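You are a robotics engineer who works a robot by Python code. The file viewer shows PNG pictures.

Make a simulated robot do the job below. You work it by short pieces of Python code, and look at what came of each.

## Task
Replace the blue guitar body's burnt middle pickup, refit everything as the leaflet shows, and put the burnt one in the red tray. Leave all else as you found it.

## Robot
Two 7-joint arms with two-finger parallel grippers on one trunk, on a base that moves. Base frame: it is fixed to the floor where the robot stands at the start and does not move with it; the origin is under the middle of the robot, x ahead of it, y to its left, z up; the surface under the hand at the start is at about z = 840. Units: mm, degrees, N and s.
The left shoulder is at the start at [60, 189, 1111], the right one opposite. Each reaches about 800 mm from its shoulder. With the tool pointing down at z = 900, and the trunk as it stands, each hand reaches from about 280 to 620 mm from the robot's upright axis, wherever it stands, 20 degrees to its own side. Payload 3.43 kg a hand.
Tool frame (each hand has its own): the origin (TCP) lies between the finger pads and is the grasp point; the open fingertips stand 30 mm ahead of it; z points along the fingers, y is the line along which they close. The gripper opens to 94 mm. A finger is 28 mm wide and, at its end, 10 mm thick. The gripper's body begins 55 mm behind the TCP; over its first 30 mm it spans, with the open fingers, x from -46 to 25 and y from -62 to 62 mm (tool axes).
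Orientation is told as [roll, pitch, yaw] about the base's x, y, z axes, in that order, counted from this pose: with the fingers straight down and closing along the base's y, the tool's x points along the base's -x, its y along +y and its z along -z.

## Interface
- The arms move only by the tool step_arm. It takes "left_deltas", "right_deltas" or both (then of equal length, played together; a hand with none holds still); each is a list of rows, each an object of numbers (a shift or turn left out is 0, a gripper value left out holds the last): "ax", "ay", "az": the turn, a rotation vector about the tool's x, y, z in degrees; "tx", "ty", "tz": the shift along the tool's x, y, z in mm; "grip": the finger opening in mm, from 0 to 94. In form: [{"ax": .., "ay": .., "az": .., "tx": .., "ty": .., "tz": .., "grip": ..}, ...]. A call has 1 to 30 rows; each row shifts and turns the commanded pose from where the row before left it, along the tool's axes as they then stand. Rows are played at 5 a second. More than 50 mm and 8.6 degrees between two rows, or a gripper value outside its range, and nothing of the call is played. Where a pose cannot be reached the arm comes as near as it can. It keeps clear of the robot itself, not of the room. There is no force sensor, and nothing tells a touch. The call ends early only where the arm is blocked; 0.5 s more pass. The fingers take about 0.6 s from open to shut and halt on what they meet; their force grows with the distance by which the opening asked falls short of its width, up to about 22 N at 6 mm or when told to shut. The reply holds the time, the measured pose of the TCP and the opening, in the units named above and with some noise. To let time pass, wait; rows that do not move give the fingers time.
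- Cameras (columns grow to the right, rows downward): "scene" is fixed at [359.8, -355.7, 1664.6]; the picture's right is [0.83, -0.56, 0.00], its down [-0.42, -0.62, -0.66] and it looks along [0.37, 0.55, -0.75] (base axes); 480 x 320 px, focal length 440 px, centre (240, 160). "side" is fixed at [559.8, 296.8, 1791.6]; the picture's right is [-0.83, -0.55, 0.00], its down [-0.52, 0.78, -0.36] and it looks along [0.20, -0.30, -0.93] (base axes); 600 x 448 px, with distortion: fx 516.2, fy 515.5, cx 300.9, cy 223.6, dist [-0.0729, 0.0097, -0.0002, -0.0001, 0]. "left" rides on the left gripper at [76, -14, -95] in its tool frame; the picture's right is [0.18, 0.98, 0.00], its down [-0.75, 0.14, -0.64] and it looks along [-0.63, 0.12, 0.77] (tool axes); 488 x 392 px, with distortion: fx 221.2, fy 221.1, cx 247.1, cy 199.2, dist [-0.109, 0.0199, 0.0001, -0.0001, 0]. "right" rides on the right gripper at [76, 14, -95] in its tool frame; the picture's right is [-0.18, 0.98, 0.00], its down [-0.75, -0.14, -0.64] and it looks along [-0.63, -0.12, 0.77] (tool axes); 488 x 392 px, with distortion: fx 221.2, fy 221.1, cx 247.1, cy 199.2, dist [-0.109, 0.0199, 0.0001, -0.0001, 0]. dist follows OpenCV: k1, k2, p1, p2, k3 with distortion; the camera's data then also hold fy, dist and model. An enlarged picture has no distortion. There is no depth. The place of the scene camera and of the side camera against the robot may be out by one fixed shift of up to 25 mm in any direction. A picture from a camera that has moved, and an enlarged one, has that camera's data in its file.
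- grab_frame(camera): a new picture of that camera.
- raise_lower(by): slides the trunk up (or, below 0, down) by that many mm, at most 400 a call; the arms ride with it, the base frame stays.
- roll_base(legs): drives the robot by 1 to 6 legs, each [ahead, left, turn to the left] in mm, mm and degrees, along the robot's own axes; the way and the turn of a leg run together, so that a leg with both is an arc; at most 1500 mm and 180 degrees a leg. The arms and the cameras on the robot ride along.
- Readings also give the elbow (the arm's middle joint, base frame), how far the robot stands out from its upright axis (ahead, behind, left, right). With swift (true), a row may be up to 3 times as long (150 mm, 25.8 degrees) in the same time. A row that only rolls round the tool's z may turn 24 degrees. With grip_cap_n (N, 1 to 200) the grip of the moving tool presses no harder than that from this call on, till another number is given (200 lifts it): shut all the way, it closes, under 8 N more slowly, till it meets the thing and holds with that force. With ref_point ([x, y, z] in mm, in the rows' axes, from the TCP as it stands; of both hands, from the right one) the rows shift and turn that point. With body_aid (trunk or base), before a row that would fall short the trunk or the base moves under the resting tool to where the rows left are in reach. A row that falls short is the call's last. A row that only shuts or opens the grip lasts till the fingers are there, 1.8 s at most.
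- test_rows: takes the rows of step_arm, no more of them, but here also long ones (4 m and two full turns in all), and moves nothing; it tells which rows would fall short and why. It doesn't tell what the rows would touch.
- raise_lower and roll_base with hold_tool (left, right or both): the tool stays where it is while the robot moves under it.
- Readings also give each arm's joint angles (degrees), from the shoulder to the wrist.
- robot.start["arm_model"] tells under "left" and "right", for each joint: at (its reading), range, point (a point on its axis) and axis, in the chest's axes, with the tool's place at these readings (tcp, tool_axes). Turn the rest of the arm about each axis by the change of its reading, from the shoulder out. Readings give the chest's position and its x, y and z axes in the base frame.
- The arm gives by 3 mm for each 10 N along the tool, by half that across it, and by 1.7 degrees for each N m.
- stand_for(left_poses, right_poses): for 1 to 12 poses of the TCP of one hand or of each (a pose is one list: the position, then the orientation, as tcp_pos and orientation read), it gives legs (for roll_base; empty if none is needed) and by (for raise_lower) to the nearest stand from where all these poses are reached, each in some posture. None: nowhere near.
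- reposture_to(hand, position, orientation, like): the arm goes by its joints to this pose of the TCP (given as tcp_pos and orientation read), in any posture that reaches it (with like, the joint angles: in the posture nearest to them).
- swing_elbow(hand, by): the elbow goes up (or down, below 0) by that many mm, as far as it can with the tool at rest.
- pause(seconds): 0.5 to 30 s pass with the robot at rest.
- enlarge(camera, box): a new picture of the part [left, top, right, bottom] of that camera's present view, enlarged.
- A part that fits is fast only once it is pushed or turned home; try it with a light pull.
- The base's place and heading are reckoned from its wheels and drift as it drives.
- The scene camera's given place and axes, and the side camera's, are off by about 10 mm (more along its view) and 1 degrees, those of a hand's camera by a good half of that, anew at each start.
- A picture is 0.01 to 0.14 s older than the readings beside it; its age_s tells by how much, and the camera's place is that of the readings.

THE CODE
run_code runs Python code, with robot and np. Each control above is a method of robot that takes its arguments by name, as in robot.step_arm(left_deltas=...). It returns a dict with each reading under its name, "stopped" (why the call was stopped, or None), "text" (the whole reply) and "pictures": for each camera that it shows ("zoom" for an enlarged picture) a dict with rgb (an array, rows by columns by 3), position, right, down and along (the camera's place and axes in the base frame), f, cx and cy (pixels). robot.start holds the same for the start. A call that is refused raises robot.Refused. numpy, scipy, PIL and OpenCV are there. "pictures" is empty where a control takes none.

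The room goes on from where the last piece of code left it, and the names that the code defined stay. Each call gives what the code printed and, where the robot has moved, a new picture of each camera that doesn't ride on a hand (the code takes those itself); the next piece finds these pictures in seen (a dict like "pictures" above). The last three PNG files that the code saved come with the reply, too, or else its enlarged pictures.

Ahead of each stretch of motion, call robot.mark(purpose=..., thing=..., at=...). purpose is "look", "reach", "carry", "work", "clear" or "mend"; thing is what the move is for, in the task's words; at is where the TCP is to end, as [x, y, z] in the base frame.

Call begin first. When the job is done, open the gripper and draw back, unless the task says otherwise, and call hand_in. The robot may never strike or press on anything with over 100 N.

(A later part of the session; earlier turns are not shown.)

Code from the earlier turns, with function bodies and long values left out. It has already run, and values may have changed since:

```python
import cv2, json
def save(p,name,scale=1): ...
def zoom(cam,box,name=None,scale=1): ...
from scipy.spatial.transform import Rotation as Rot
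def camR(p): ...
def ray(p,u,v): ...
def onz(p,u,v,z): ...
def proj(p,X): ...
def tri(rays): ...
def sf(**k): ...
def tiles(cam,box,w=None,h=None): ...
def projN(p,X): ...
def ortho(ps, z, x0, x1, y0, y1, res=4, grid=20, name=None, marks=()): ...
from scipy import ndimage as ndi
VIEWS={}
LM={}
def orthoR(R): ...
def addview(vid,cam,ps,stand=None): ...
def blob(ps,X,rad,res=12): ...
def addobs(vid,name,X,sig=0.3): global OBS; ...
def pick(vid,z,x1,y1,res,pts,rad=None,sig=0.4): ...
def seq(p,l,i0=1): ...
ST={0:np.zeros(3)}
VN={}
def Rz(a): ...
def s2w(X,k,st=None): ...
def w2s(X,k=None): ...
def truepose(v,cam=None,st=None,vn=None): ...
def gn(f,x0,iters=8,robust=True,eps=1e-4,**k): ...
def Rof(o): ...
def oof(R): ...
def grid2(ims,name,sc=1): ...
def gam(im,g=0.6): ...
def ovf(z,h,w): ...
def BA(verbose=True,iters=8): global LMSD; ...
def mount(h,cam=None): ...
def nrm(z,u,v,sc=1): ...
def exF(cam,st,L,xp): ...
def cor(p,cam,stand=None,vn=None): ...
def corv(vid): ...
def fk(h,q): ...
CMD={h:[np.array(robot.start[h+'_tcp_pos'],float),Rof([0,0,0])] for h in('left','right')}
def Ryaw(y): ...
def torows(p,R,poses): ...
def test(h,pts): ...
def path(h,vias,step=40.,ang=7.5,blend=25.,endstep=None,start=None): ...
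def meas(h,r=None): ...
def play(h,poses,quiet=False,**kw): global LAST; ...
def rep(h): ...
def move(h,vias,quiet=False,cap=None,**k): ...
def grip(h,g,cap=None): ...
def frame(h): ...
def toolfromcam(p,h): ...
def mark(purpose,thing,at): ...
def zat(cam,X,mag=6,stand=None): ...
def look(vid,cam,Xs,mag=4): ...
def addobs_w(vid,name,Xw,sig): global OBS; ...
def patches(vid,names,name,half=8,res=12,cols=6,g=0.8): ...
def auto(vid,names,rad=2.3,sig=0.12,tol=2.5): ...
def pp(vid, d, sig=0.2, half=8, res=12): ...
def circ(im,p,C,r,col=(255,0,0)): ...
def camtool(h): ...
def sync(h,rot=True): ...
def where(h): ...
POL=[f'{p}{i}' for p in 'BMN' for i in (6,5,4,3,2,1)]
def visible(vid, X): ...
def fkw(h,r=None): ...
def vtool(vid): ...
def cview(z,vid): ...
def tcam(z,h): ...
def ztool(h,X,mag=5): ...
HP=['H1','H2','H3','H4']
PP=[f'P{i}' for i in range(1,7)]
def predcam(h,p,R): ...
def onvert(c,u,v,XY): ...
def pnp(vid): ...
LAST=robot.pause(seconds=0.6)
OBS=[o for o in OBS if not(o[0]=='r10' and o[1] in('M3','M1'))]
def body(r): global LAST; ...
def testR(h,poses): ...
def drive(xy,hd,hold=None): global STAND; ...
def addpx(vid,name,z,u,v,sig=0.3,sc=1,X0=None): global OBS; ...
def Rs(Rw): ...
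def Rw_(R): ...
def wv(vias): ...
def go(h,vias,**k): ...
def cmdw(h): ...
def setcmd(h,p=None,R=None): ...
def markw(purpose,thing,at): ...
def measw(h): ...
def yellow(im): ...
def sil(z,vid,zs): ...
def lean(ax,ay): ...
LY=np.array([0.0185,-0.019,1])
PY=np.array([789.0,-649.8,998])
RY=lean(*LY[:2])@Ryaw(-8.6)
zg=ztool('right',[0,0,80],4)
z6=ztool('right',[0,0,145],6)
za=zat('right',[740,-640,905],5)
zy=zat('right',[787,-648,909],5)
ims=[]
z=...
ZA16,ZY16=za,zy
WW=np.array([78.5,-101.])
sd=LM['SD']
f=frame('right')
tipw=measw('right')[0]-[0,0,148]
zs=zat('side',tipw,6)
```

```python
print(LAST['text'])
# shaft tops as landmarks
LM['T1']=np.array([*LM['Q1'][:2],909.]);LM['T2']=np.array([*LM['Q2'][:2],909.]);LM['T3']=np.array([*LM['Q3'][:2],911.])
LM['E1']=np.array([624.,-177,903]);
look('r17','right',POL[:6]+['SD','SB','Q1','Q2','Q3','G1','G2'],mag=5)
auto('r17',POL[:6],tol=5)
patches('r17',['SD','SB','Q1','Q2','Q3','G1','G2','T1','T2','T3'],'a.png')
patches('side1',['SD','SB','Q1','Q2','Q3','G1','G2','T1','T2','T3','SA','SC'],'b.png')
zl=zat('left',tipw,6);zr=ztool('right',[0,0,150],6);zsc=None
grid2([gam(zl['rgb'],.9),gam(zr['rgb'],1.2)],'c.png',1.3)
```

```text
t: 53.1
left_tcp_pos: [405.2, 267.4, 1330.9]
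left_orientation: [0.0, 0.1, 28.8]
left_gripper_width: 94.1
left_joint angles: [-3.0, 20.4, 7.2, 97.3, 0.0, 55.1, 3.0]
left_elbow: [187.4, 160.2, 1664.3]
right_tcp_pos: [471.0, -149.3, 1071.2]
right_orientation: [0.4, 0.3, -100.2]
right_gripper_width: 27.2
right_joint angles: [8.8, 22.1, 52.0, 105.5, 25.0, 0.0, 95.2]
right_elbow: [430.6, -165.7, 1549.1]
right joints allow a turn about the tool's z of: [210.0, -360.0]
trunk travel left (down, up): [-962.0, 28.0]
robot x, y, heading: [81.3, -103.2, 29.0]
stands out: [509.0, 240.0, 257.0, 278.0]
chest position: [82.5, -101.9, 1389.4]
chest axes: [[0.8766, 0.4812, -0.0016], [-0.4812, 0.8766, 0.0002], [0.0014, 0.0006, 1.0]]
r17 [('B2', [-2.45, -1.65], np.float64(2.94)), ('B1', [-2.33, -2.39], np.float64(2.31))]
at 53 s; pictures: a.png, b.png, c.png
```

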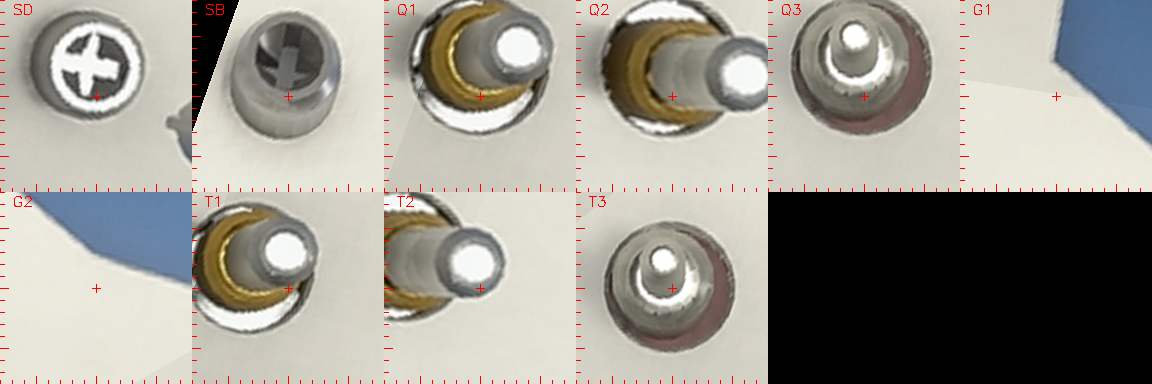

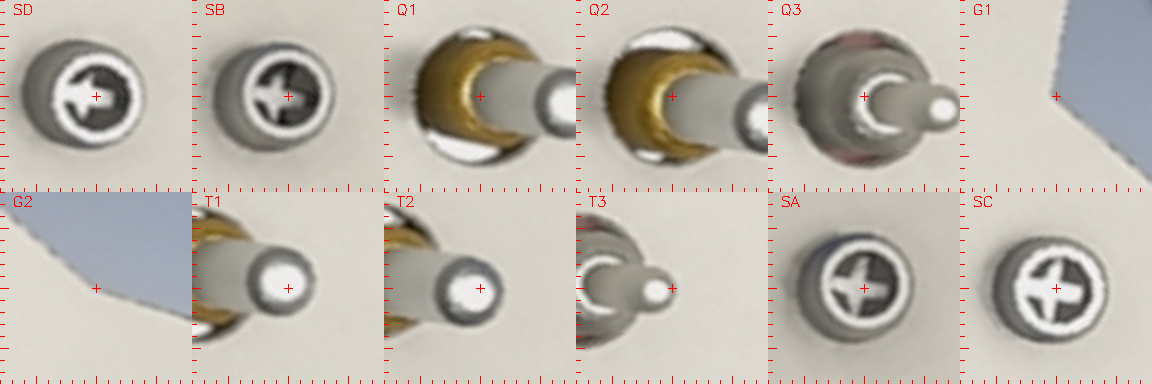

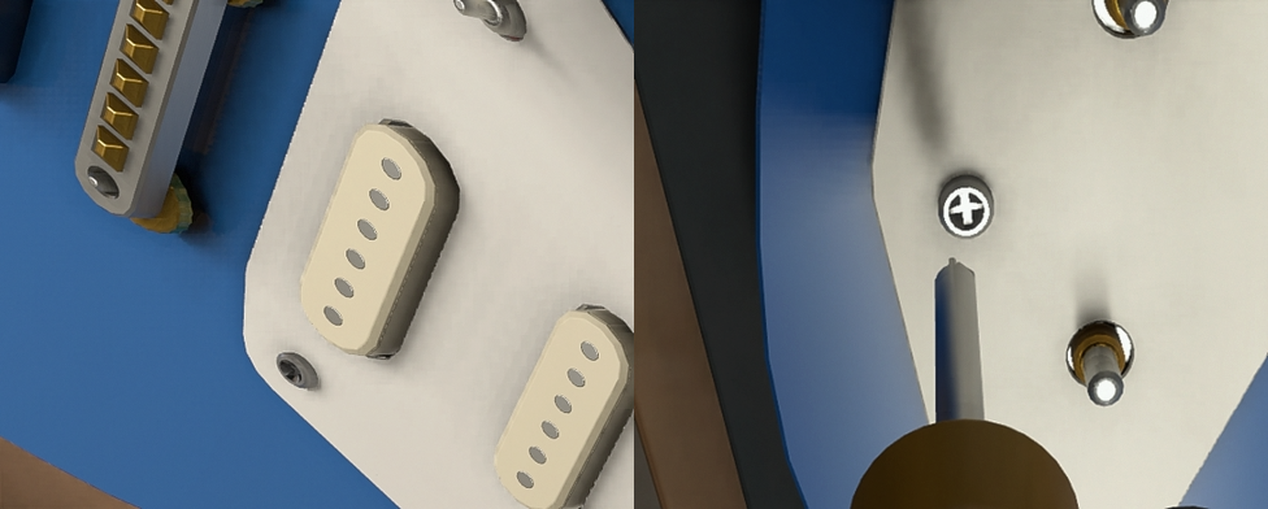

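```python
OBS=[o for o in OBS if o[0]!='r17']
pp('r17',dict(SD=(96,65),SB=(104,52),Q1=(96,63),Q2=(96,66),Q3=(93,65),G1=(95,60),G2=(97,61),T1=(95,63),T2=(88,69),T3=(87,67)))
pp('side1',dict(SD=(99,97),SB=(98,96),Q1=(96,96),Q2=(96,96),Q3=(97,97),G1=(95,95),G2=(94,96),T1=(90,89),T2=(86,98),T3=(80,98),SA=(99,93),SC=(99,97)))
OBS=[o for o in OBS if not(o[0]=='side0' and o[1] in('SA','SB','SC','SD'))]
RAD={**{n:2.33 for n in POL},**{n:2.4 for n in PP},**{n:2.88 for n in HP},'Q1':5.8,'Q2':5.8,'Q3':5.8,**{n:2.85 for n in('SA','SB','SC','SD')}}
from scipy.signal import fftconvolve
def ringmap(ps,X,r,S_=4.,res=10):
    h=r+S_+1
    raw=ortho(ps,X[2],X[0]-h,X[0]+h,X[1]-h,X[1]+h,res,grid=0);n=min(raw.shape[:2]);raw=raw[:n,:n].astype(float)
    valid=ndi.binary_erosion(raw.sum(2)>0,iterations=4)
    g=np.log(raw.mean(2)+25);gy=ndi.gaussian_filter(g,1.3,order=(1,0));gx=ndi.gaussian_filter(g,1.3,order=(0,1))
    z=(gx+1j*gy);m=np.abs(z)
    ridge=m/(ndi.maximum_filter(m,5)+1e-9)
    w=(m/(m+0.012))*ridge**4*valid;z2=w*(z/(m+1e-12))**2
    k=int((r+0.6)*res);yy,xx=np.mgrid[-k:k+1,-k:k+1];d=np.hypot(xx,yy);K=np.exp(-.5*((d/res-r)/0.13)**2);K/=K.sum()
    K2=K*np.exp(-2j*np.arctan2(yy,xx))
    s=np.real(fftconvolve(z2,K2[::-1,::-1],'same'))
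    c=h*res-.5;ii=np.arange(-int(S_*res),int(S_*res)+1)
    return ndi.map_coordinates(s,np.meshgrid(c+ii,c+ii,indexing='ij'),order=1),ii/res
def rings(vid,names,S_=4.,thr=0.16,loc=0.7,sig=0.15,verbose=True):
    ps=corv(vid);M={}
    for n in names:
        if not any((lambda q:8<q[0]<p['rgb'].shape[1]-8 and 8<q[1]<p['rgb'].shape[0]-8)(proj(p,LM[n])) for p in ps): continue
        M[n],ax=ringmap(ps,LM[n],RAD[n],S_)
    if not M: print(vid,'nothing in view');return []
    tot=sum(ndi.maximum_filter(np.maximum(m,0),7)**2+np.maximum(m,0)**2 for m in M.values());i,j=np.unravel_index(tot.argmax(),tot.shape);out=[]
    near=np.hypot(ax[:,None]-ax[i],ax[None]-ax[j])<loc
    for n,m in M.items():
        mm=np.where(near,m,-1);a,b=np.unravel_index(mm.argmax(),m.shape)
        if m[a,b]<thr or not(0<a<len(ax)-1 and 0<b<len(ax)-1) or m[a,b]<m[a-1:a+2,b-1:b+2].max(): continue
        da=.5*(m[a-1,b]-m[a+1,b])/(m[a-1,b]-2*m[a,b]+m[a+1,b]);db=.5*(m[a,b-1]-m[a,b+1])/(m[a,b-1]-2*m[a,b]+m[a,b+1])
        d=-np.array([ax[a]+da/10,ax[b]+db/10,0]);addobs_w(vid,n,LM[n]+d,sig);out.append(n)
        if verbose: print('%s(%.2f,%.2f|%.2f)'%(n,d[0],d[1],m[a,b]),end=' ')
    if verbose: print()
    return out
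BA(False);print(ST,VN['r17'])
rings('r17',POL[:6]+['SD','SB','Q1','Q2','Q3']);rings('side1',POL+['SA','SB','SC','SD','Q1','Q2','Q3'])
look('l1','left',POL+['SA','SB','SC','Q3'],mag=6);rings('l1',POL+['SA','SB','SC','Q3'],S_=6)
for v in('r3','r5','r8','r11'): rings(v,['SD','SC','Q1','Q2','Q3'],S_=1)
BA()
for n in('SA','SB','SC','SD','Q1','Q2','Q3','T1','T2','T3','G1','M1'): print(n,LM[n])
```

```text
{0: array([0., 0., 0.]), 1: array([ 1.23, -0.21,  1.11]), 2: array([-3.28, -3.1 ,  1.26])} [-0.01 -0.4   0.51 -0.01 -0.08 -0.09]
B6(-0.22,-0.01|0.30) B5(-0.25,-0.00|0.28) B4(-0.27,0.03|0.28) B3(-0.29,0.05|0.28) B2(-0.30,0.08|0.28) B1(-0.36,0.11|0.29) SD(-0.11,0.03|0.33) SB(-0.35,0.49|0.33) Q1(-0.13,-0.02|0.28) Q2(-0.06,0.04|0.24) Q3(-0.14,0.01|0.37) 
B6(-0.07,0.27|0.28) B5(-0.18,0.22|0.26) B4(0.29,0.09|0.28) B3(0.01,0.33|0.28) B2(0.31,-0.09|0.30) B1(-0.08,-0.23|0.27) M6(-0.08,0.31|0.27) M5(-0.18,0.27|0.27) M4(0.33,0.09|0.26) M3(-0.07,0.31|0.27) M2(0.28,0.18|0.29) M1(0.05,0.32|0.27) N6(-0.17,0.22|0.27) N5(0.29,0.09|0.26) N4(0.21,0.22|0.28) N3(0.24,0.25|0.25) N2(0.17,0.29|0.27) N1(-0.17,0.30|0.29) SA(0.13,0.26|0.40) SB(0.07,0.36|0.36) SC(-0.11,0.03|0.31) SD(-0.14,0.06|0.35) Q1(-0.19,-0.20|0.27) Q2(-0.07,-0.22|0.26) Q3(-0.07,-0.01|0.37) 
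B6(-1.24,-1.80|0.27) B5(-1.25,-1.80|0.26) B4(-1.30,-1.75|0.26) B3(-1.31,-1.74|0.26) B2(-1.33,-1.69|0.29) B1(-1.37,-1.70|0.28) M6(-1.26,-1.81|0.25) M5(-1.32,-1.77|0.25) M4(-1.37,-1.76|0.27) M3(-1.43,-1.72|0.25) M2(-1.48,-1.74|0.27) M1(-1.51,-1.69|0.30) N6(-1.32,-1.80|0.23) N5(-1.37,-1.77|0.29) N4(-1.55,-1.73|0.25) N3(-1.58,-1.72|0.28) N2(-1.60,-1.75|0.26) N1(-1.64,-1.71|0.33) SA(-1.70,-1.62|0.32) SB(-1.37,-1.49|0.29) SC(-1.44,-1.85|0.35) 
SD(-0.12,0.07|0.23) Q2(0.02,0.17|0.27) Q3(0.01,0.12|0.20) 
SD(0.13,-0.15|0.32) SC(-0.00,0.31|0.21) Q2(0.39,-0.07|0.26) 
SD(-0.17,0.10|0.39) Q1(0.00,-0.07|0.26) Q2(-0.06,-0.03|0.27) 
SD(-0.06,0.17|0.37) Q1(0.09,-0.02|0.27) Q2(0.05,0.06|0.27) Q3(0.16,0.08|0.25) 
side0 47 rms 0.52 [] 
scene0 26 rms 0.29 [] 
r0 19 rms 0.33 [] [ 0.34 -0.08 -0.46  0.02  0.04  0.03]
l0 14 rms 0.33 [] [-0.05  0.25  0.35  0.   -0.03  0.02]
r1 22 rms 0.23 [] [ 0.3  -0.37 -0.17  0.01 -0.01  0.05]
r2 17 rms 0.28 [] [-0.14  0.6   0.12 -0.07  0.14  0.05]
r3 27 rms 0.20 [] [-0.66 -0.58  0.15  0.01  0.09  0.05]
r4 10 rms 0.18 [] [ 0.25  0.84  0.5   0.02  0.01 -0.06]
r5 9 rms 0.48 [] [ 0.58 -0.05 -0.47 -0.05 -0.09 -0.02]
r6 9 rms 0.17 [] [-0.6   0.43  0.19 -0.06 -0.06 -0.03]
r7 10 rms 0.38 [] [ 0.26  0.04  0.02 -0.02  0.    0.09]
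r8 24 rms 0.41 [] [ 0.05 -0.65  0.3  -0.01  0.03  0.01]
r10 8 rms 0.12 [] [-0.7   0.02 -0.39  0.01 -0.06  0.03]
r11 17 rms 0.23 [] [ 0.12 -0.   -0.23  0.05  0.01 -0.04]
r13 8 rms 0.55 [] [ 0.09 -0.56  0.17  0.07  0.01  0.  ]
r14 5 rms 0.24 [] [ 0.11  0.56  0.11 -0.02  0.02  0.03]
r15 5 rms 0.32 [] [ 0.31  0.1  -0.01 -0.02 -0.   -0.01]
r16 5 rms 0.19 [] [-0.51 -0.33  0.01  0.11 -0.08 -0.08]
r17 16 rms 0.34 [] [ 0.11 -0.19  0.38 -0.04 -0.02 -0.03]
side1 30 rms 0.90 [] 
l1 21 rms 0.32 [] [ 0.15  0.23 -0.27 -0.11 -0.01 -0.  ]
side [-6.45 -4.55 -6.28  0.09 -0.09  0.01] +- [1.43 1.22 1.5  0.07 0.08 0.08]
scene [  6.87 -13.88 -25.53   0.42   1.13  -0.76] +- [3.06 2.95 1.32 0.18 0.18 0.13]
left [ 2.19  2.86  4.97 -0.84 -0.28 -0.26] +- [0.37 0.56 0.97 0.13 0.12 0.1 ]
right [-3.43  1.24  2.29 -0.3   0.04 -0.02] +- [0.25 0.5  0.94 0.07 0.07 0.07]
{0: array([0., 0., 0.]), 1: array([0.72, 0.21, 1.12]), 2: array([-3.36, -2.28,  1.23])} {'fg': array([13.82, 47.65,  0.01])}
extra [-0.22 -0.14  0.06  0.81  0.02  0.53  0.06 -1.02  0.04  0.16  0.22  0.08 -0.17 -0.65 -0.07  0.21 -0.26  0.5   0.02]
SA [682.6   14.5  895.89]
SB [ 658.95 -105.95  895.96]
SC [553.13  32.78 895.95]
SD [ 471.2  -143.7   895.92]
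Q1 [ 503.97 -124.1   891.86]
Q2 [ 485.2  -174.59  891.89]
Q3 [525.06 -71.87 891.84]
T1 [ 504.37 -124.5   906.5 ]
T2 [ 484.95 -174.64  907.02]
T3 [525.09 -71.28 909.2 ]
G1 [ 549.4  -106.65  891.65]
M1 [639.73 -40.85 901.51]
at 53 s; pictures: 332_zoom.png, 333_zoom.png, 334_zoom.png
```

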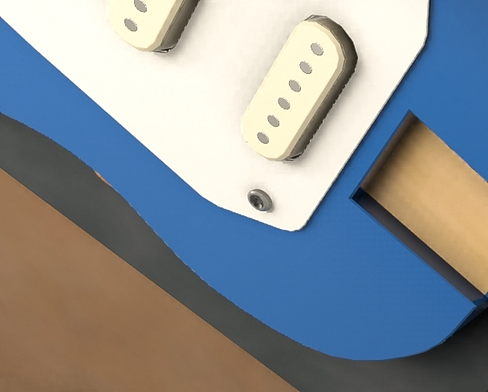

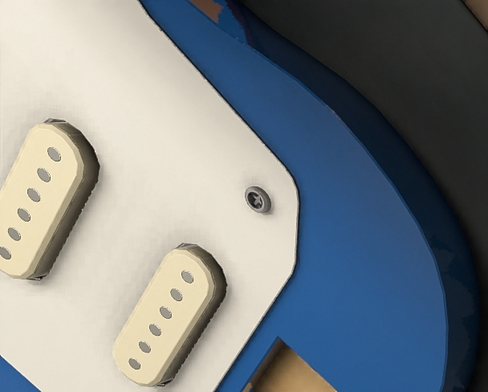

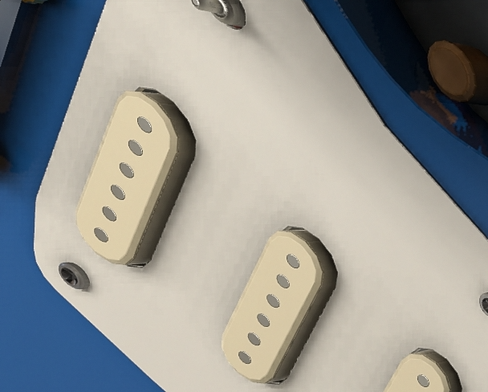

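```python
OBS=[o for o in OBS if not(o[0]=='side1' and o[1] in POL)];BA(False)
def crop(z,X,half=50,sc=5,g=1.0,marks=(),circs=()):
    u,v=proj(z,X);u0,v0=int(u)-half,int(v)-half
    M=np.array([[sc,0,-(u0-.5)*sc-.5],[0,sc,-(v0-.5)*sc-.5]],float)
    im=gam(cv2.warpAffine(np.ascontiguousarray(z['rgb']),M,(2*half*sc,2*half*sc),flags=cv2.INTER_CUBIC),g).copy()
    q=dict(z);q['f']=z['f']*sc;q['cx']=z['cx']*sc+M[0,2];q['cy']=z['cy']*sc+M[1,2];q['rgb']=im
    for m in marks: cv2.drawMarker(im,tuple(np.int32(np.round(proj(q,m)))),(255,0,0),0,7,1)
    for C,r in circs: circ(im,q,C,r,(0,255,0))
    return q
p17,R17=vtool('r17');print(p17,oof(R17))
cs=cor(zs,'side')
q1=crop(zr,[0,0,148],marks=[[0,0,t] for t in range(120,161,5)],circs=[([0,0,141],3)])
q2=crop(cs,p17+R17@[0,0,146],marks=[p17+R17@[0,0,t] for t in range(120,161,5)],circs=[(p17+R17@[0,0,141],3)])
grid2([q1,q2],'a.png',1.2)
zc=ztool('right',[0,0,50],4);im=gam(zc['rgb'],.7).copy()
for t,r in((62,11.5),(45,10.5),(17,14)): circ(im,zc,[0,0,t],r)
save(im,'b.png',1.6)
```

```text
[ 468.06 -143.65 1071.88] [  0.23   0.17 -98.95]
at 53 s; pictures: a.png, b.png
```

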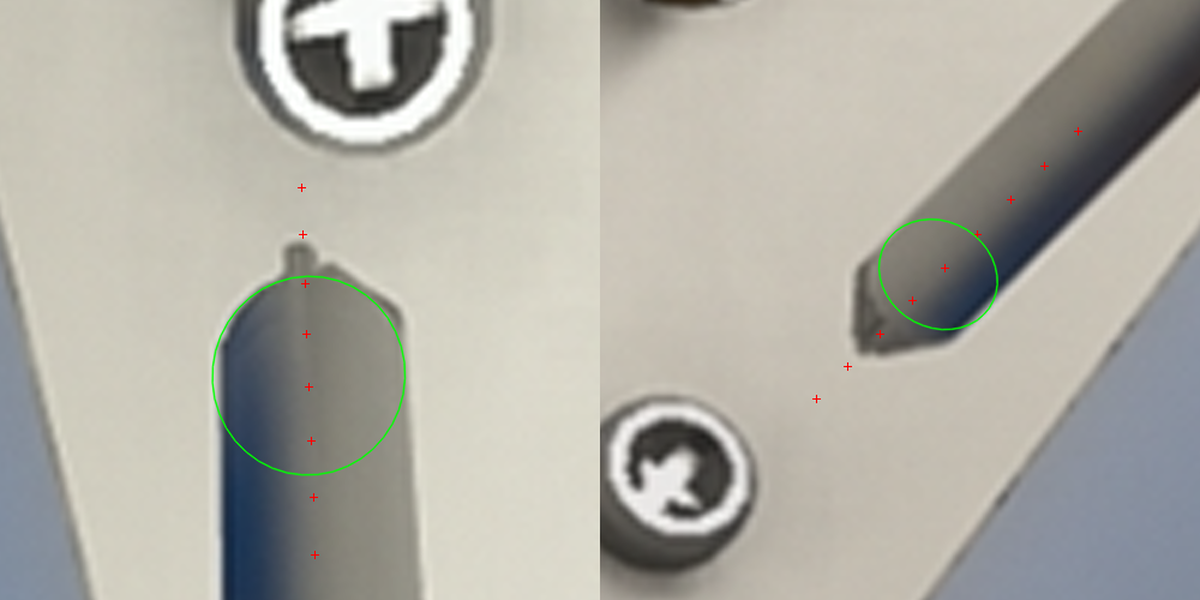

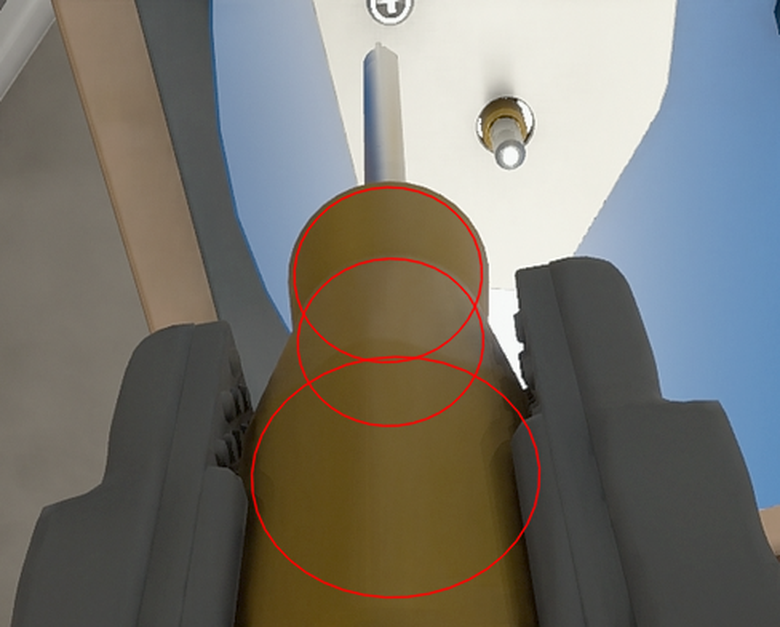

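```python
TIPT=np.array([0,0,152.])
VC=[100]
SCR=['SA','SB','SC','SD'];STATIC=POL+SCR+['Q1','Q2','Q3']+HP+PP
def vis(h,names=None,S_=4.,mag=5,verbose=False,skip=(),**k):
    VC[0]+=1;vid=f'{h[0]}{VC[0]}';names=[n for n in (names or STATIC) if n not in skip]
    fc=cor(frame(h),h)
    def seen_(n):
        u,v=proj(fc,LM[n]);c=camR(fc)@(LM[n]-fc['position'])
        edge=(262-(u-105)*35/305) if h=='right' else (222+(u-80)*38/320)
        return c[2]>0 and 4<u<484 and 4<v<388 and (v<edge or u<75 or u>455) and np.hypot(c[0],c[1])/c[2]<1.6
    names=[n for n in names if seen_(n)]
    look(vid,h,names,mag=mag)
    got=rings(vid,names,S_=S_,verbose=verbose,**k)
    p,R=pnp(vid)
    V=VIEWS[vid];pos,Rc=truepose(V,vn=VN[vid]);bad=[]
    for o in OBS:
        if o[0]==vid:
            c=Rc@(LM[o[1]]-pos)
            if np.abs((c[:2]/c[2]-o[2:4])/o[4]).max()>2.5: bad.append(o)
    if bad:
        for o in bad: OBS.remove(o)
        print('dropped',[o[1] for o in bad]);p,R=pnp(vid)
    global VID;VID=vid
    return p,R
def shiftw(h,d,**k):
    p,R=cmdw(h);return go(h,[(p+np.array(d,float),R)],**k)
def tipshow(X,name='a.png',extra=(),cams=('side',)):
    qs=[]
    z=cview(ztool_raw('right',TIPT),VID);qs.append(crop(z,X,marks=[X]))
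    for c in cams: qs.append(crop(cor(zat(c,X,6),c),X,marks=[X]))
    qs+=list(extra);save(np.hstack([q['rgb'] for q in qs]),name)
def ztool_raw(h,X,mag=6):
    f=tcam(frame(h),h);u,v=proj(f,X);W,H=488,392;w,hh=W/mag,H/mag
    u0=np.clip(u-w/2,0,W-w);v0=np.clip(v-hh/2,0,H-hh)
    return zoom(h,[int(u0),int(v0),int(u0+w),int(v0+hh)])
tip=p17+R17@TIPT;print(tip)
markw('reach','pickguard screw',LM['SD']+[0,0,149])
shiftw('right',LM['SD']+[0,0,3]-tip,step=12,endstep=4)
p,R=vis('right');tip=p+R@TIPT;print('tip-screw',tip-LM['SD'])
tipshow(LM['SD'])
```

```text
[ 468.73 -143.3   919.88]
t 54.0 right pos [ 473.6 -151.2 1050.7] err [-0.27 -1.28 -0.37] ori [0.1, 0.0, -100.1] cmd [   0.      0.   -100.12] w 27.2 q [9.1, 23.4, 57.5, 98.9, 25.0, 0.0, 94.8]
r101 5 rms 0.19 vn [-0.6  -0.45  0.62 -0.   -0.07 -0.13] tool [ 470.24 -144.93 1050.67] [ -0.02   0.13 -98.94]
tip-screw [-0.94 -0.91  2.71]
at 54 s; pictures: scene, side, a.png
```

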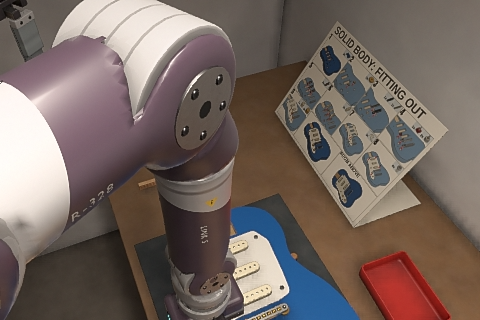

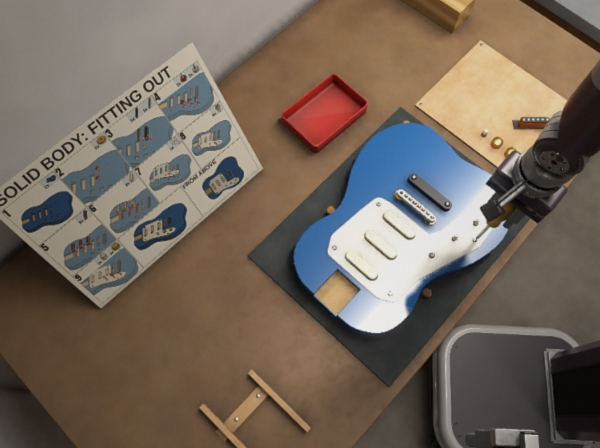

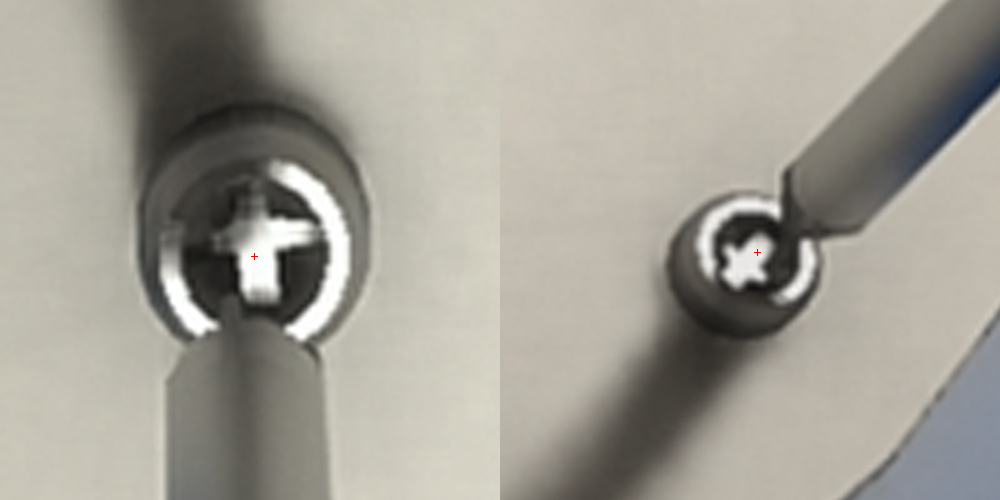

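```python
markw('work','pickguard screw',LM['SD']+[0,0,148])
p0,R0_=cmdw('right')
go('right',[(p0+[0.8,0.8,-1.5],R0_),(p0+[0.8,0.8,-7.7],R0_)],step=4,endstep=3,blend=1)
p,R=vis('right',skip=['SD']);tip=p+R@TIPT;print('tip-screw',tip-LM['SD'],'cmd',cmdw('right')[0])
tipshow(LM['SD'])
```

```text
t 54.9 right pos [ 473.6 -148.1 1046.1] err [-1.09  1.03  2.73] ori [0.2, 0.1, -100.1] cmd [   0.      0.   -100.12] w 27.2 q [9.0, 24.1, 58.1, 97.6, 25.2, 0.0, 94.8]
r102 6 rms 0.28 vn [-0.16 -0.21 -0.08 -0.05 -0.02 -0.16] tool [ 470.99 -143.31 1046.94] [  0.17   0.1  -98.96]
tip-screw [ 0.31  0.56 -1.01] cmd [ 472.18 -143.07 1043.37]
at 55 s; pictures: scene, side, a.png
```

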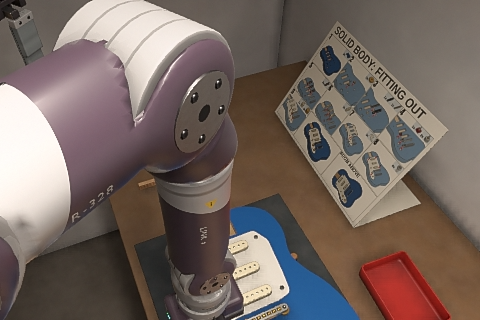

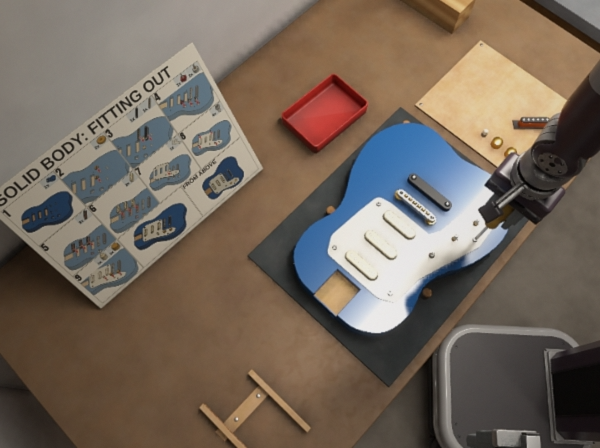

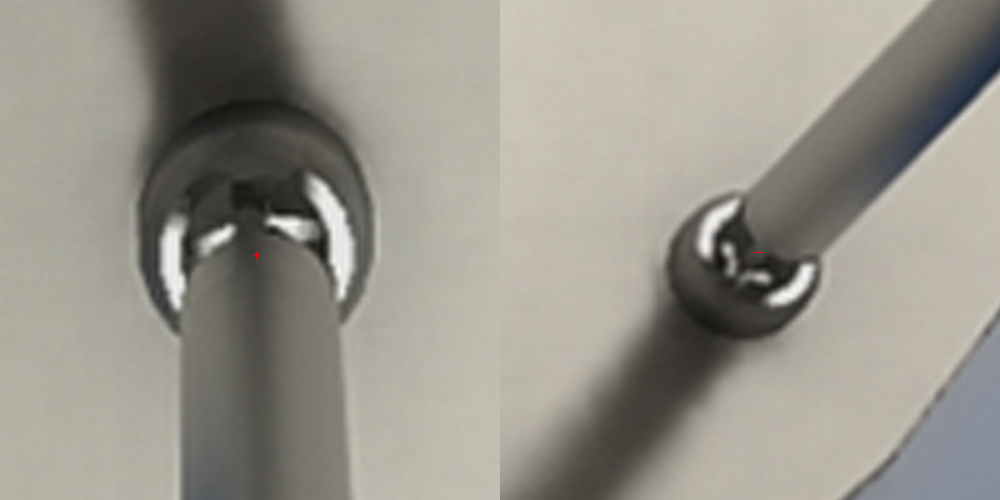

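```python
for rows in([dict(az=-22.5,tz=-0.1)]*4,[dict(az=-22.5)]*16,[dict(az=-22.5,tx=0.1)]*4):
    try: print(robot.test_rows(right_deltas=rows)['text'])
    except Exception as e: print('ERR',e)
def rollposes(h,deg,dz=0.,start=None,step=22.5):
    p,R=start or CMD[h];n=int(np.ceil(abs(deg)/step-1e-6))
    return [(p+np.array([0,0,dz*k/n]),R@Rot.from_euler('z',-deg*k/n,degrees=True).as_matrix(),None) for k in range(1,n+1)]
try:
    play('right',rollposes('right',90,0.3))
except robot.Refused as e:
    print('refused',e);play('right',rollposes('right',90,0.))
p,R=vis('right',skip=['SD']);tip=p+R@TIPT;print('tip-screw',tip-LM['SD'],'cmd',cmdw('right')[0])
tipshow(LM['SD'])
```

```text
every row is in reach
every row is in reach
every row is in reach
t 56.2 right pos [ 473.1 -148.1 1046. ] err [-1.59  1.03  2.33] ori [-0.1, -0.5, -10.4] cmd [  0.     0.   -10.12] w 27.2 q [8.8, 30.8, 48.0, 104.7, 2.8, -3.9, 27.6]
r103 20 rms 0.39 vn [ 0.54  0.2   0.39  0.03  0.05 -0.12] tool [ 470.29 -143.09 1046.69] [-0.03 -0.42 -9.08]
tip-screw [ 0.19  0.33 -1.25] cmd [ 472.18 -143.07 1043.67]
at 56 s; pictures: scene, side, a.png
```

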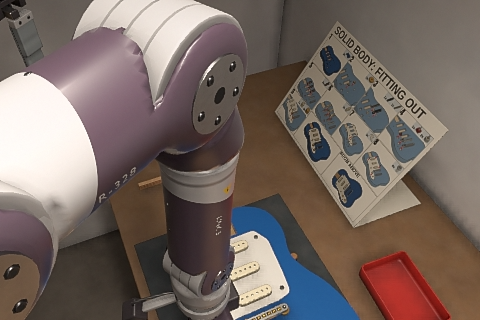

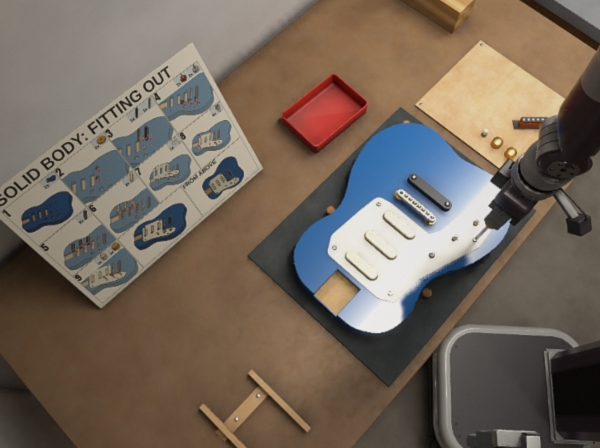

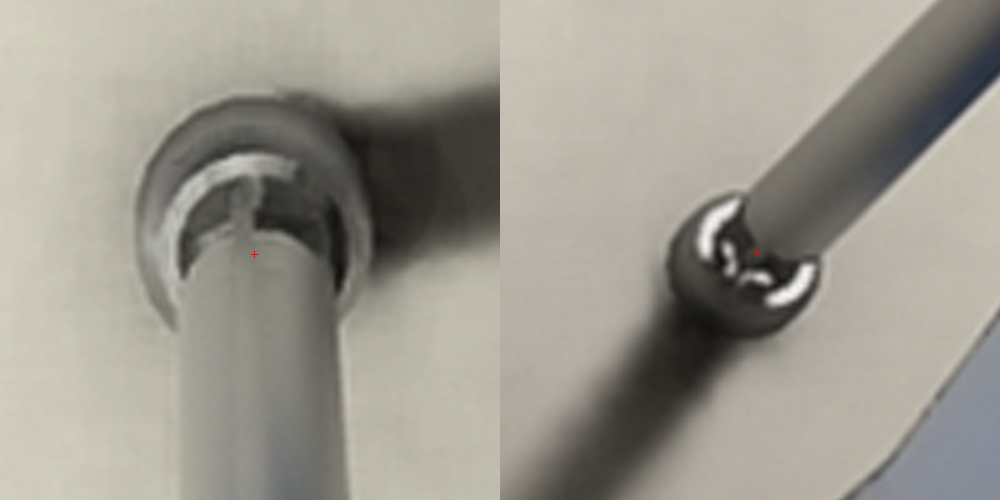

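```python
play('right',rollposes('right',135,0.3))
print([l for l in LAST['text'].split('\n') if 'allow' in l])
p,R=vis('right',skip=['SD']);tip=p+R@TIPT;print('tip-screw',tip-LM['SD'],'cmd',cmdw('right')[0])
tipshow(LM['SD'])
```

```text
t 57.9 right pos [ 472.  -148.7 1047.1] err [-2.69  0.43  3.13] ori [0.0, 0.1, 124.5] cmd [  0.     0.   124.88] w 27.2 q [8.8, 32.3, 46.2, 105.7, -0.8, -4.4, -103.7]
["right joints allow a turn about the tool's z of: [360.0, -230.0]"]
r104 23 rms 0.39 vn [-1.63 -0.02  0.85  0.05  0.07 -0.08] tool [ 469.81 -142.49 1046.54] [ -0.12   0.02 125.87]
tip-screw [-1.07  1.33 -1.41] cmd [ 472.18 -143.07 1043.97]
at 58 s; pictures: scene, side, a.png
```

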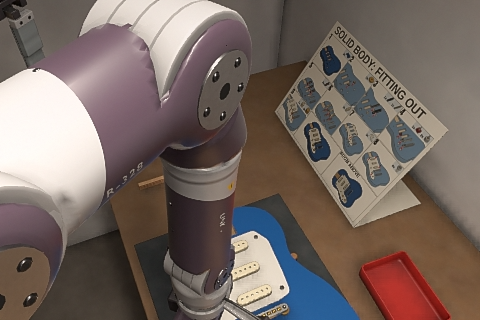

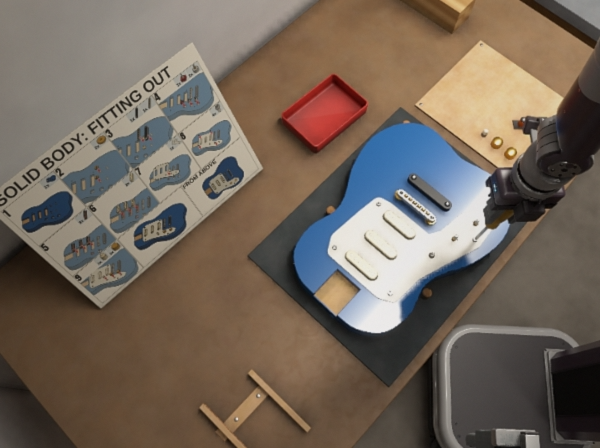

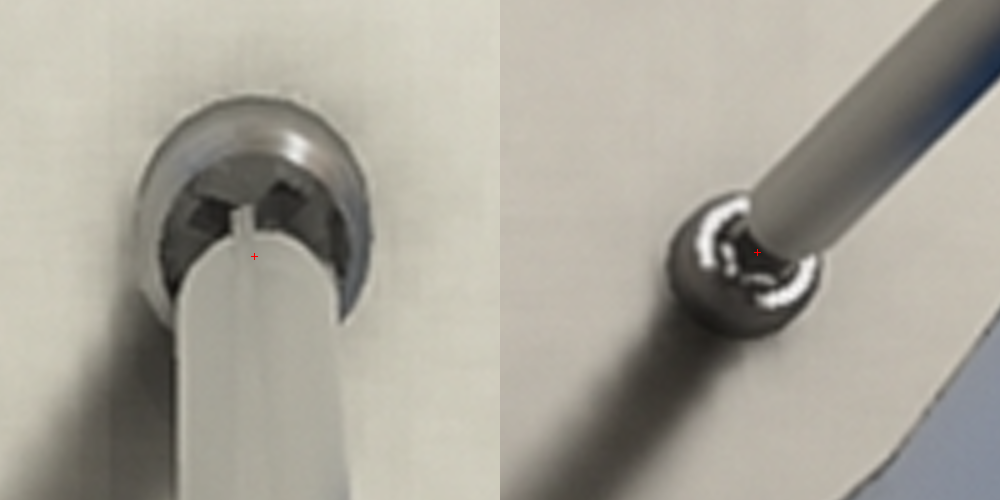

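```python
zr2=ztool('right',[0,0,150],6)
mk=[[0,0,t] for t in range(120,161,5)]
q1=crop(zr,[0,0,148],marks=mk);q2=crop(zr2,[0,0,148],marks=mk)
zc2=ztool('right',[0,0,50],4);im=gam(zc2['rgb'],.7).copy()
for t,r in((62,11.5),(45,10.5),(17,14)): circ(im,zc2,[0,0,t],r)
grid2([q1,q2],'a.png');save(im,'b.png',1.6)
patches('r5',['SD'],'c.png',half=6,res=50,cols=1);
```

```text
at 58 s; pictures: a.png, b.png, c.png
```

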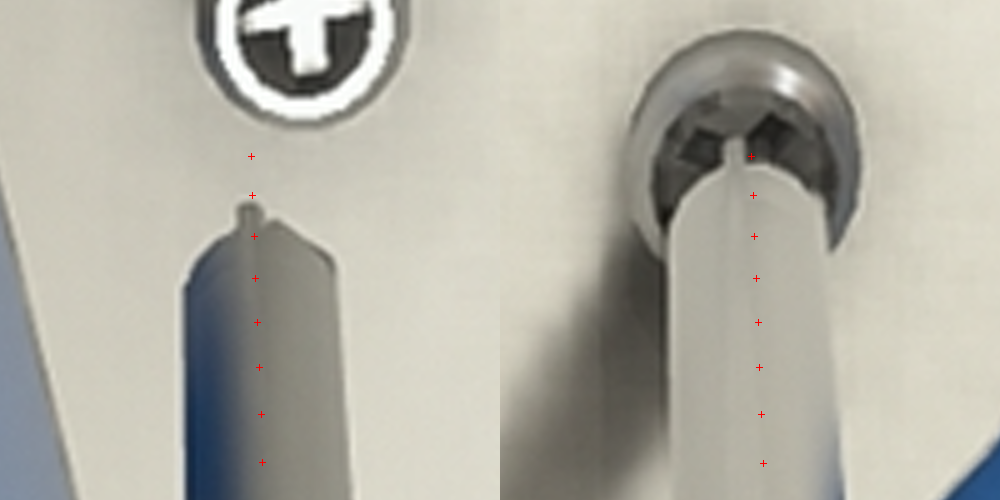

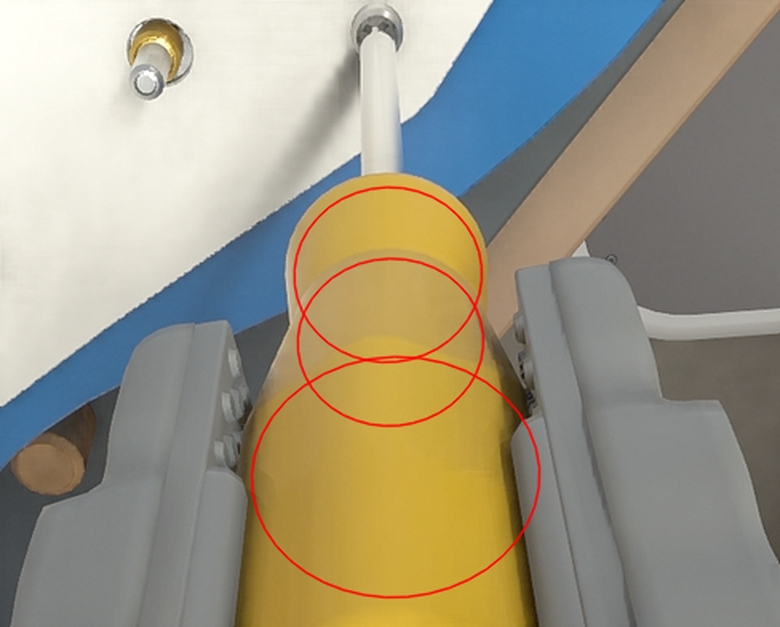

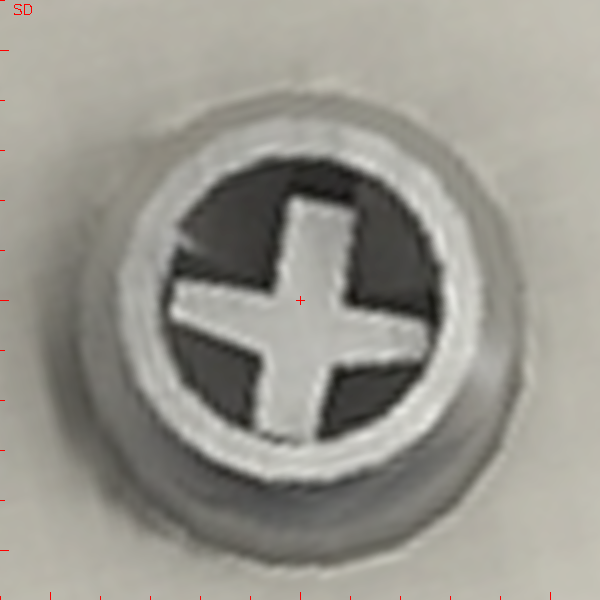

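```python
shiftw('right',[0.8,-0.8,-3.8],step=3,endstep=3,quiet=True)
play('right',rollposes('right',65,0.,step=13))
p,R=vis('right',skip=['SD']);print('screw in tool',R.T@(LM['SD']-p),'cmd',cmdw('right')[0])
tipshow(LM['SD'])
```

```text
t 59.8 right pos [ 475.6 -149.3 1046.5] err [0.13 0.65 6.33] ori [-0.1, 0.1, -170.3] cmd [   0.      0.   -170.12] w 27.2 q [9.3, 33.1, 45.3, 105.6, -1.2, -4.0, -169.0]
r105 7 rms 0.70 vn [ 0.04 -0.21 -0.54  0.07  0.05  0.06] tool [ 472.37 -143.26 1045.79] [   0.06    0.13 -169.08]
screw in tool [ -1.61   0.01 149.84] cmd [ 472.98 -143.87 1040.17]
at 60 s; pictures: scene, side, a.png
```

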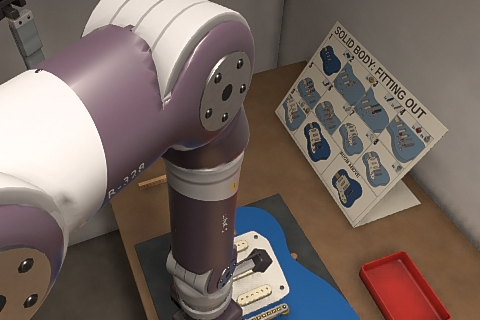

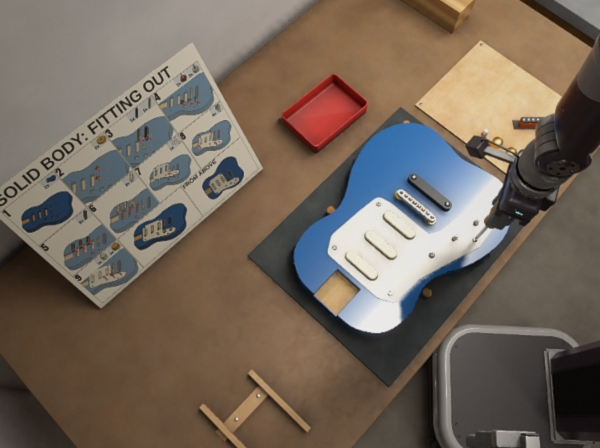

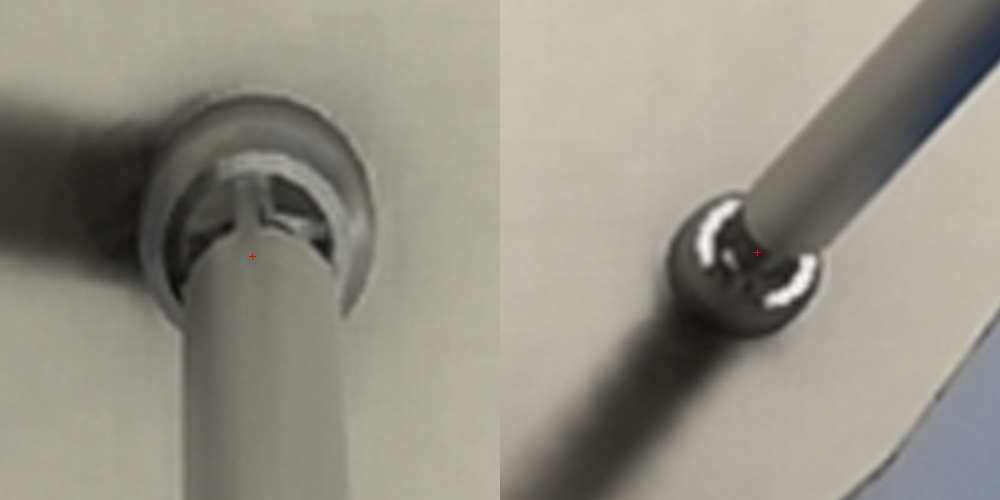

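```python
OFFZ=0.
def tipfromscrew(n,p,R):
    t=R.T@(LM[n]-p);TIPT[:2]=t[:2];return t
def windback(deg,lift,n):
    # lift, roll about the tip, stay above the screw
    p,R=cmdw('right');k=int(np.ceil(abs(deg)/22.5-1e-6));t=np.r_[TIPT[:2],0]
    P=[(p+[0,0,lift*.55],R),(p+[0,0,lift],R)]
    for i in range(1,k+1):
        Ri=R@Rot.from_euler('z',-deg*i/k,degrees=True).as_matrix();P.append((p+[0,0,lift]+R@t-Ri@t,Ri))
    play('right',[(w2s(a),Rs(b),None) for a,b in P],quiet=True)
def seat_turn(n,ztop,deg,rise,press=6.2,gain=0.9,centre=True):
    p,R=vis('right',skip=SCR);tip=p+R@TIPT;e=LM[n]-tip;print('tip err',e[:2],'gap',tip[2]-ztop)
    pc,Rc=cmdw('right');zt=ztop+150.3-press;d=np.array([e[0],e[1],0])*gain
    a=pc+d;a[2]=min(pc[2],ztop+153);b=a.copy();b[2]=ztop+149;c=a.copy();c[2]=zt
    P=[(a,Rc),(b,Rc),(c,Rc)];k=int(np.ceil(abs(deg)/22.5-1e-6));off=R@np.r_[TIPT[:2],0]*(1 if centre else 0)
    for i in range(1,k+1): P.append((c+[0,0,rise*i/k]+off*min(1,i/4),Rc@Rot.from_euler('z',-deg*i/k,degrees=True).as_matrix()))
    play('right',[(w2s(a),Rs(b),None) for a,b in P])
    p,R=vis('right',skip=SCR);t=tipfromscrew(n,p,R);print('screw in tool',t,'cmd',cmdw('right')[0],'tcp z over cmd',p[2]-cmdw('right')[0][2])
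    return p,R
def headcrop(n,zs=(0,)):
    X=LM[n];return crop(cor(zat('side',X,6),'side'),X,half=40,sc=5,marks=[X+[0,0,k] for k in range(0,16,2)])
def handcrop(n):
    X=LM[n];return crop(cview(ztool_raw('right',TIPT),VID),X,half=40,sc=5,marks=[X+[0,0,k] for k in range(0,16,2)])
def hshow(qs,name='a.png'): save(np.hstack([q['rgb'] for q in qs]),name)
tipfromscrew('SD',p,R)
windback(-270,12,'SD');q0=headcrop('SD')
seat_turn('SD',895.9,270,0.6)
hshow([q0,headcrop('SD'),handcrop('SD')])
```

```text
r106 9 rms 0.24 vn [-0.78  0.21 -0.63  0.04  0.   -0.06] tool [ 470.15 -142.75 1052.9 ] [  0.23   0.11 -78.65]
tip err [0.14 0.23] gap 4.999266778690071
t 66.6 right pos [ 472.8 -149.6 1046.7] err [-1.22  0.43  6.1 ] ori [-0.1, 0.2, -170.5] cmd [   0.      0.   -170.12] w 27.2 q [9.2, 34.9, 43.1, 107.3, -1.0, -5.6, -168.9]
r107 5 rms 0.41 vn [-0.73  0.05 -0.84  0.01  0.01 -0.04] tool [ 470.43 -144.13 1046.51] [  -0.08    0.3  -169.32]
screw in tool [  0.04  -0.11 150.56] cmd [ 471.54 -143.99 1040.6 ] tcp z over cmd 5.913734535600952
at 67 s; pictures: scene, side, a.png
```

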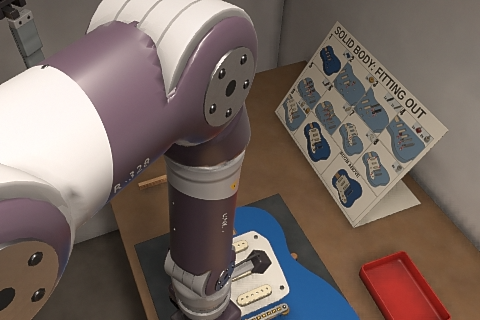

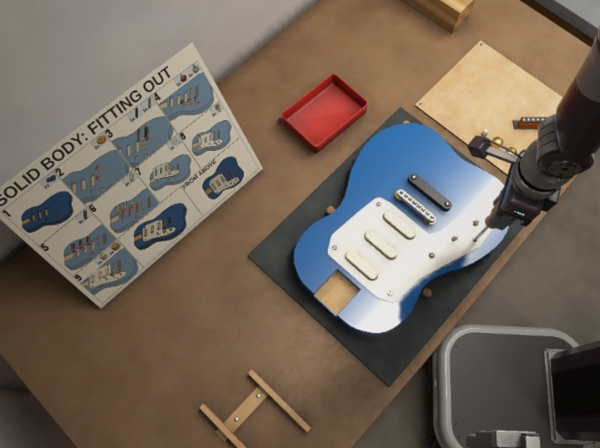

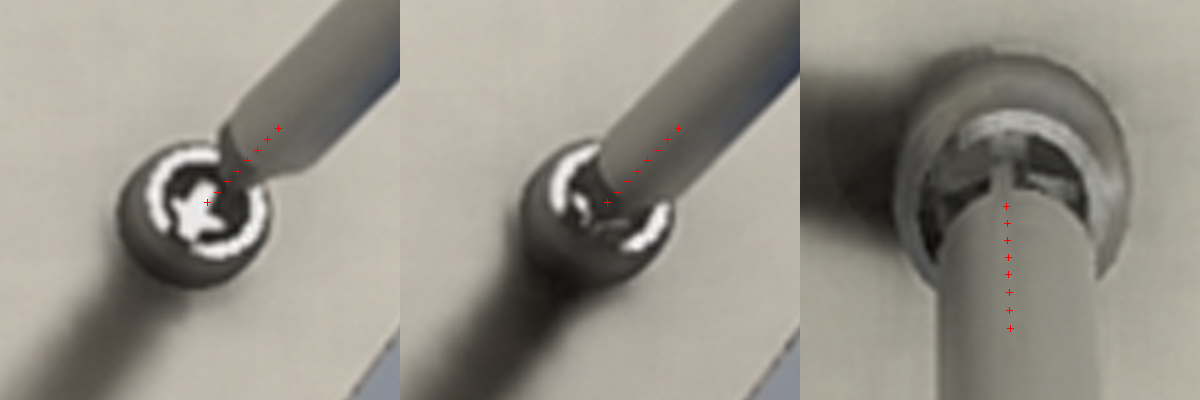

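```python
ZT={'SD':896.55};TURN={'SD':290}
qs=[]
def stroke(n,sign=1,deg=270):
    windback(-deg*sign,12,n);q=headcrop(n)
    p,R=seat_turn(n,ZT[n],deg*sign,0.6*sign*deg/270)
    ZT[n]=0.5*(ZT[n]+0.6*sign*deg/270)+0.5*(p[2]-150.0);TURN[n]+=deg*sign;print('==',n,TURN[n],'ztop',round(ZT[n],2),'meas',round(p[2]-150,2));return q
for i in range(3): qs.append(stroke('SD'))
hshow(qs,'a.png');hshow([headcrop('SD'),handcrop('SD')],'b.png')
```

```text
r108 9 rms 0.15 vn [ 0.17 -0.38 -0.11  0.08  0.04 -0.03] tool [ 470.42 -143.97 1053.87] [  0.14   0.11 -78.92]
tip err [ 0.56 -0.08] gap 5.317804072042918
t 73.4 right pos [ 473.4 -149.8 1046.6] err [-1.15  0.2   5.35] ori [0.1, 0.3, -170.5] cmd [   0.      0.   -170.12] w 27.2 q [9.1, 24.2, 60.0, 95.5, -40.3, 0.0, -129.5]
r109 7 rms 0.29 vn [-0.19 -0.02 -0.3   0.04 -0.16  0.01] tool [ 470.89 -143.9  1047.09] [  -0.09    0.34 -169.34]
screw in tool [ -0.58   0.06 151.13] cmd [ 472.06 -143.94 1041.25] tcp z over cmd 5.836580489250537
== SD 560 ztop 897.12 meas 897.09
r110 9 rms 0.20 vn [-0.24  0.02  0.3  -0.04 -0.07 -0.06] tool [ 470.96 -144.02 1054.19] [  0.08   0.12 -78.8 ]
tip err [-0.12  0.53] gap 5.074711998710882
t 80.2 right pos [ 473.4 -149.5 1048.1] err [-0.49  0.18  6.28] ori [0.1, -0.1, -170.4] cmd [   0.      0.   -170.12] w 27.2 q [9.0, 24.9, 58.6, 96.4, -56.3, 0.1, -113.6]
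r111 7 rms 0.49 vn [-0.23 -0.22 -0.58  0.06 -0.06  0.06] tool [ 470.96 -143.79 1047.52] [   0.1    -0.03 -169.33]
screw in tool [  0.32  -0.33 151.57] cmd [ 471.4  -143.64 1041.82] tcp z over cmd 5.707132165125131
== SD 830 ztop 897.62 meas 897.52
r112 9 rms 0.27 vn [ 0.52 -0.08  0.21 -0.03  0.11 -0.12] tool [ 471.08 -143.62 1055.4 ] [  0.27  -0.05 -79.16]
tip err [-0.25 -0.3 ] gap 5.778730372252085
t 86.8 right pos [ 472.3 -149.7 1047.2] err [-1.62 -0.13  4.88] ori [0.2, 0.5, -170.7] cmd [   0.      0.   -170.12] w 27.1 q [8.6, 23.2, 61.4, 94.8, -66.0, 0.3, -103.3]
r113 6 rms 0.50 vn [ 0.12  0.09 -0.46  0.02  0.05 -0.11] tool [ 469.67 -143.21 1047.58] [   0.32    0.5  -169.31]
screw in tool [  0.06  -0.11 151.63] cmd [ 471.43 -143.52 1042.32] tcp z over cmd 5.255833967624085
== SD 1100 ztop 897.9 meas 897.58
at 87 s; pictures: scene, side, a.png, b.png
```

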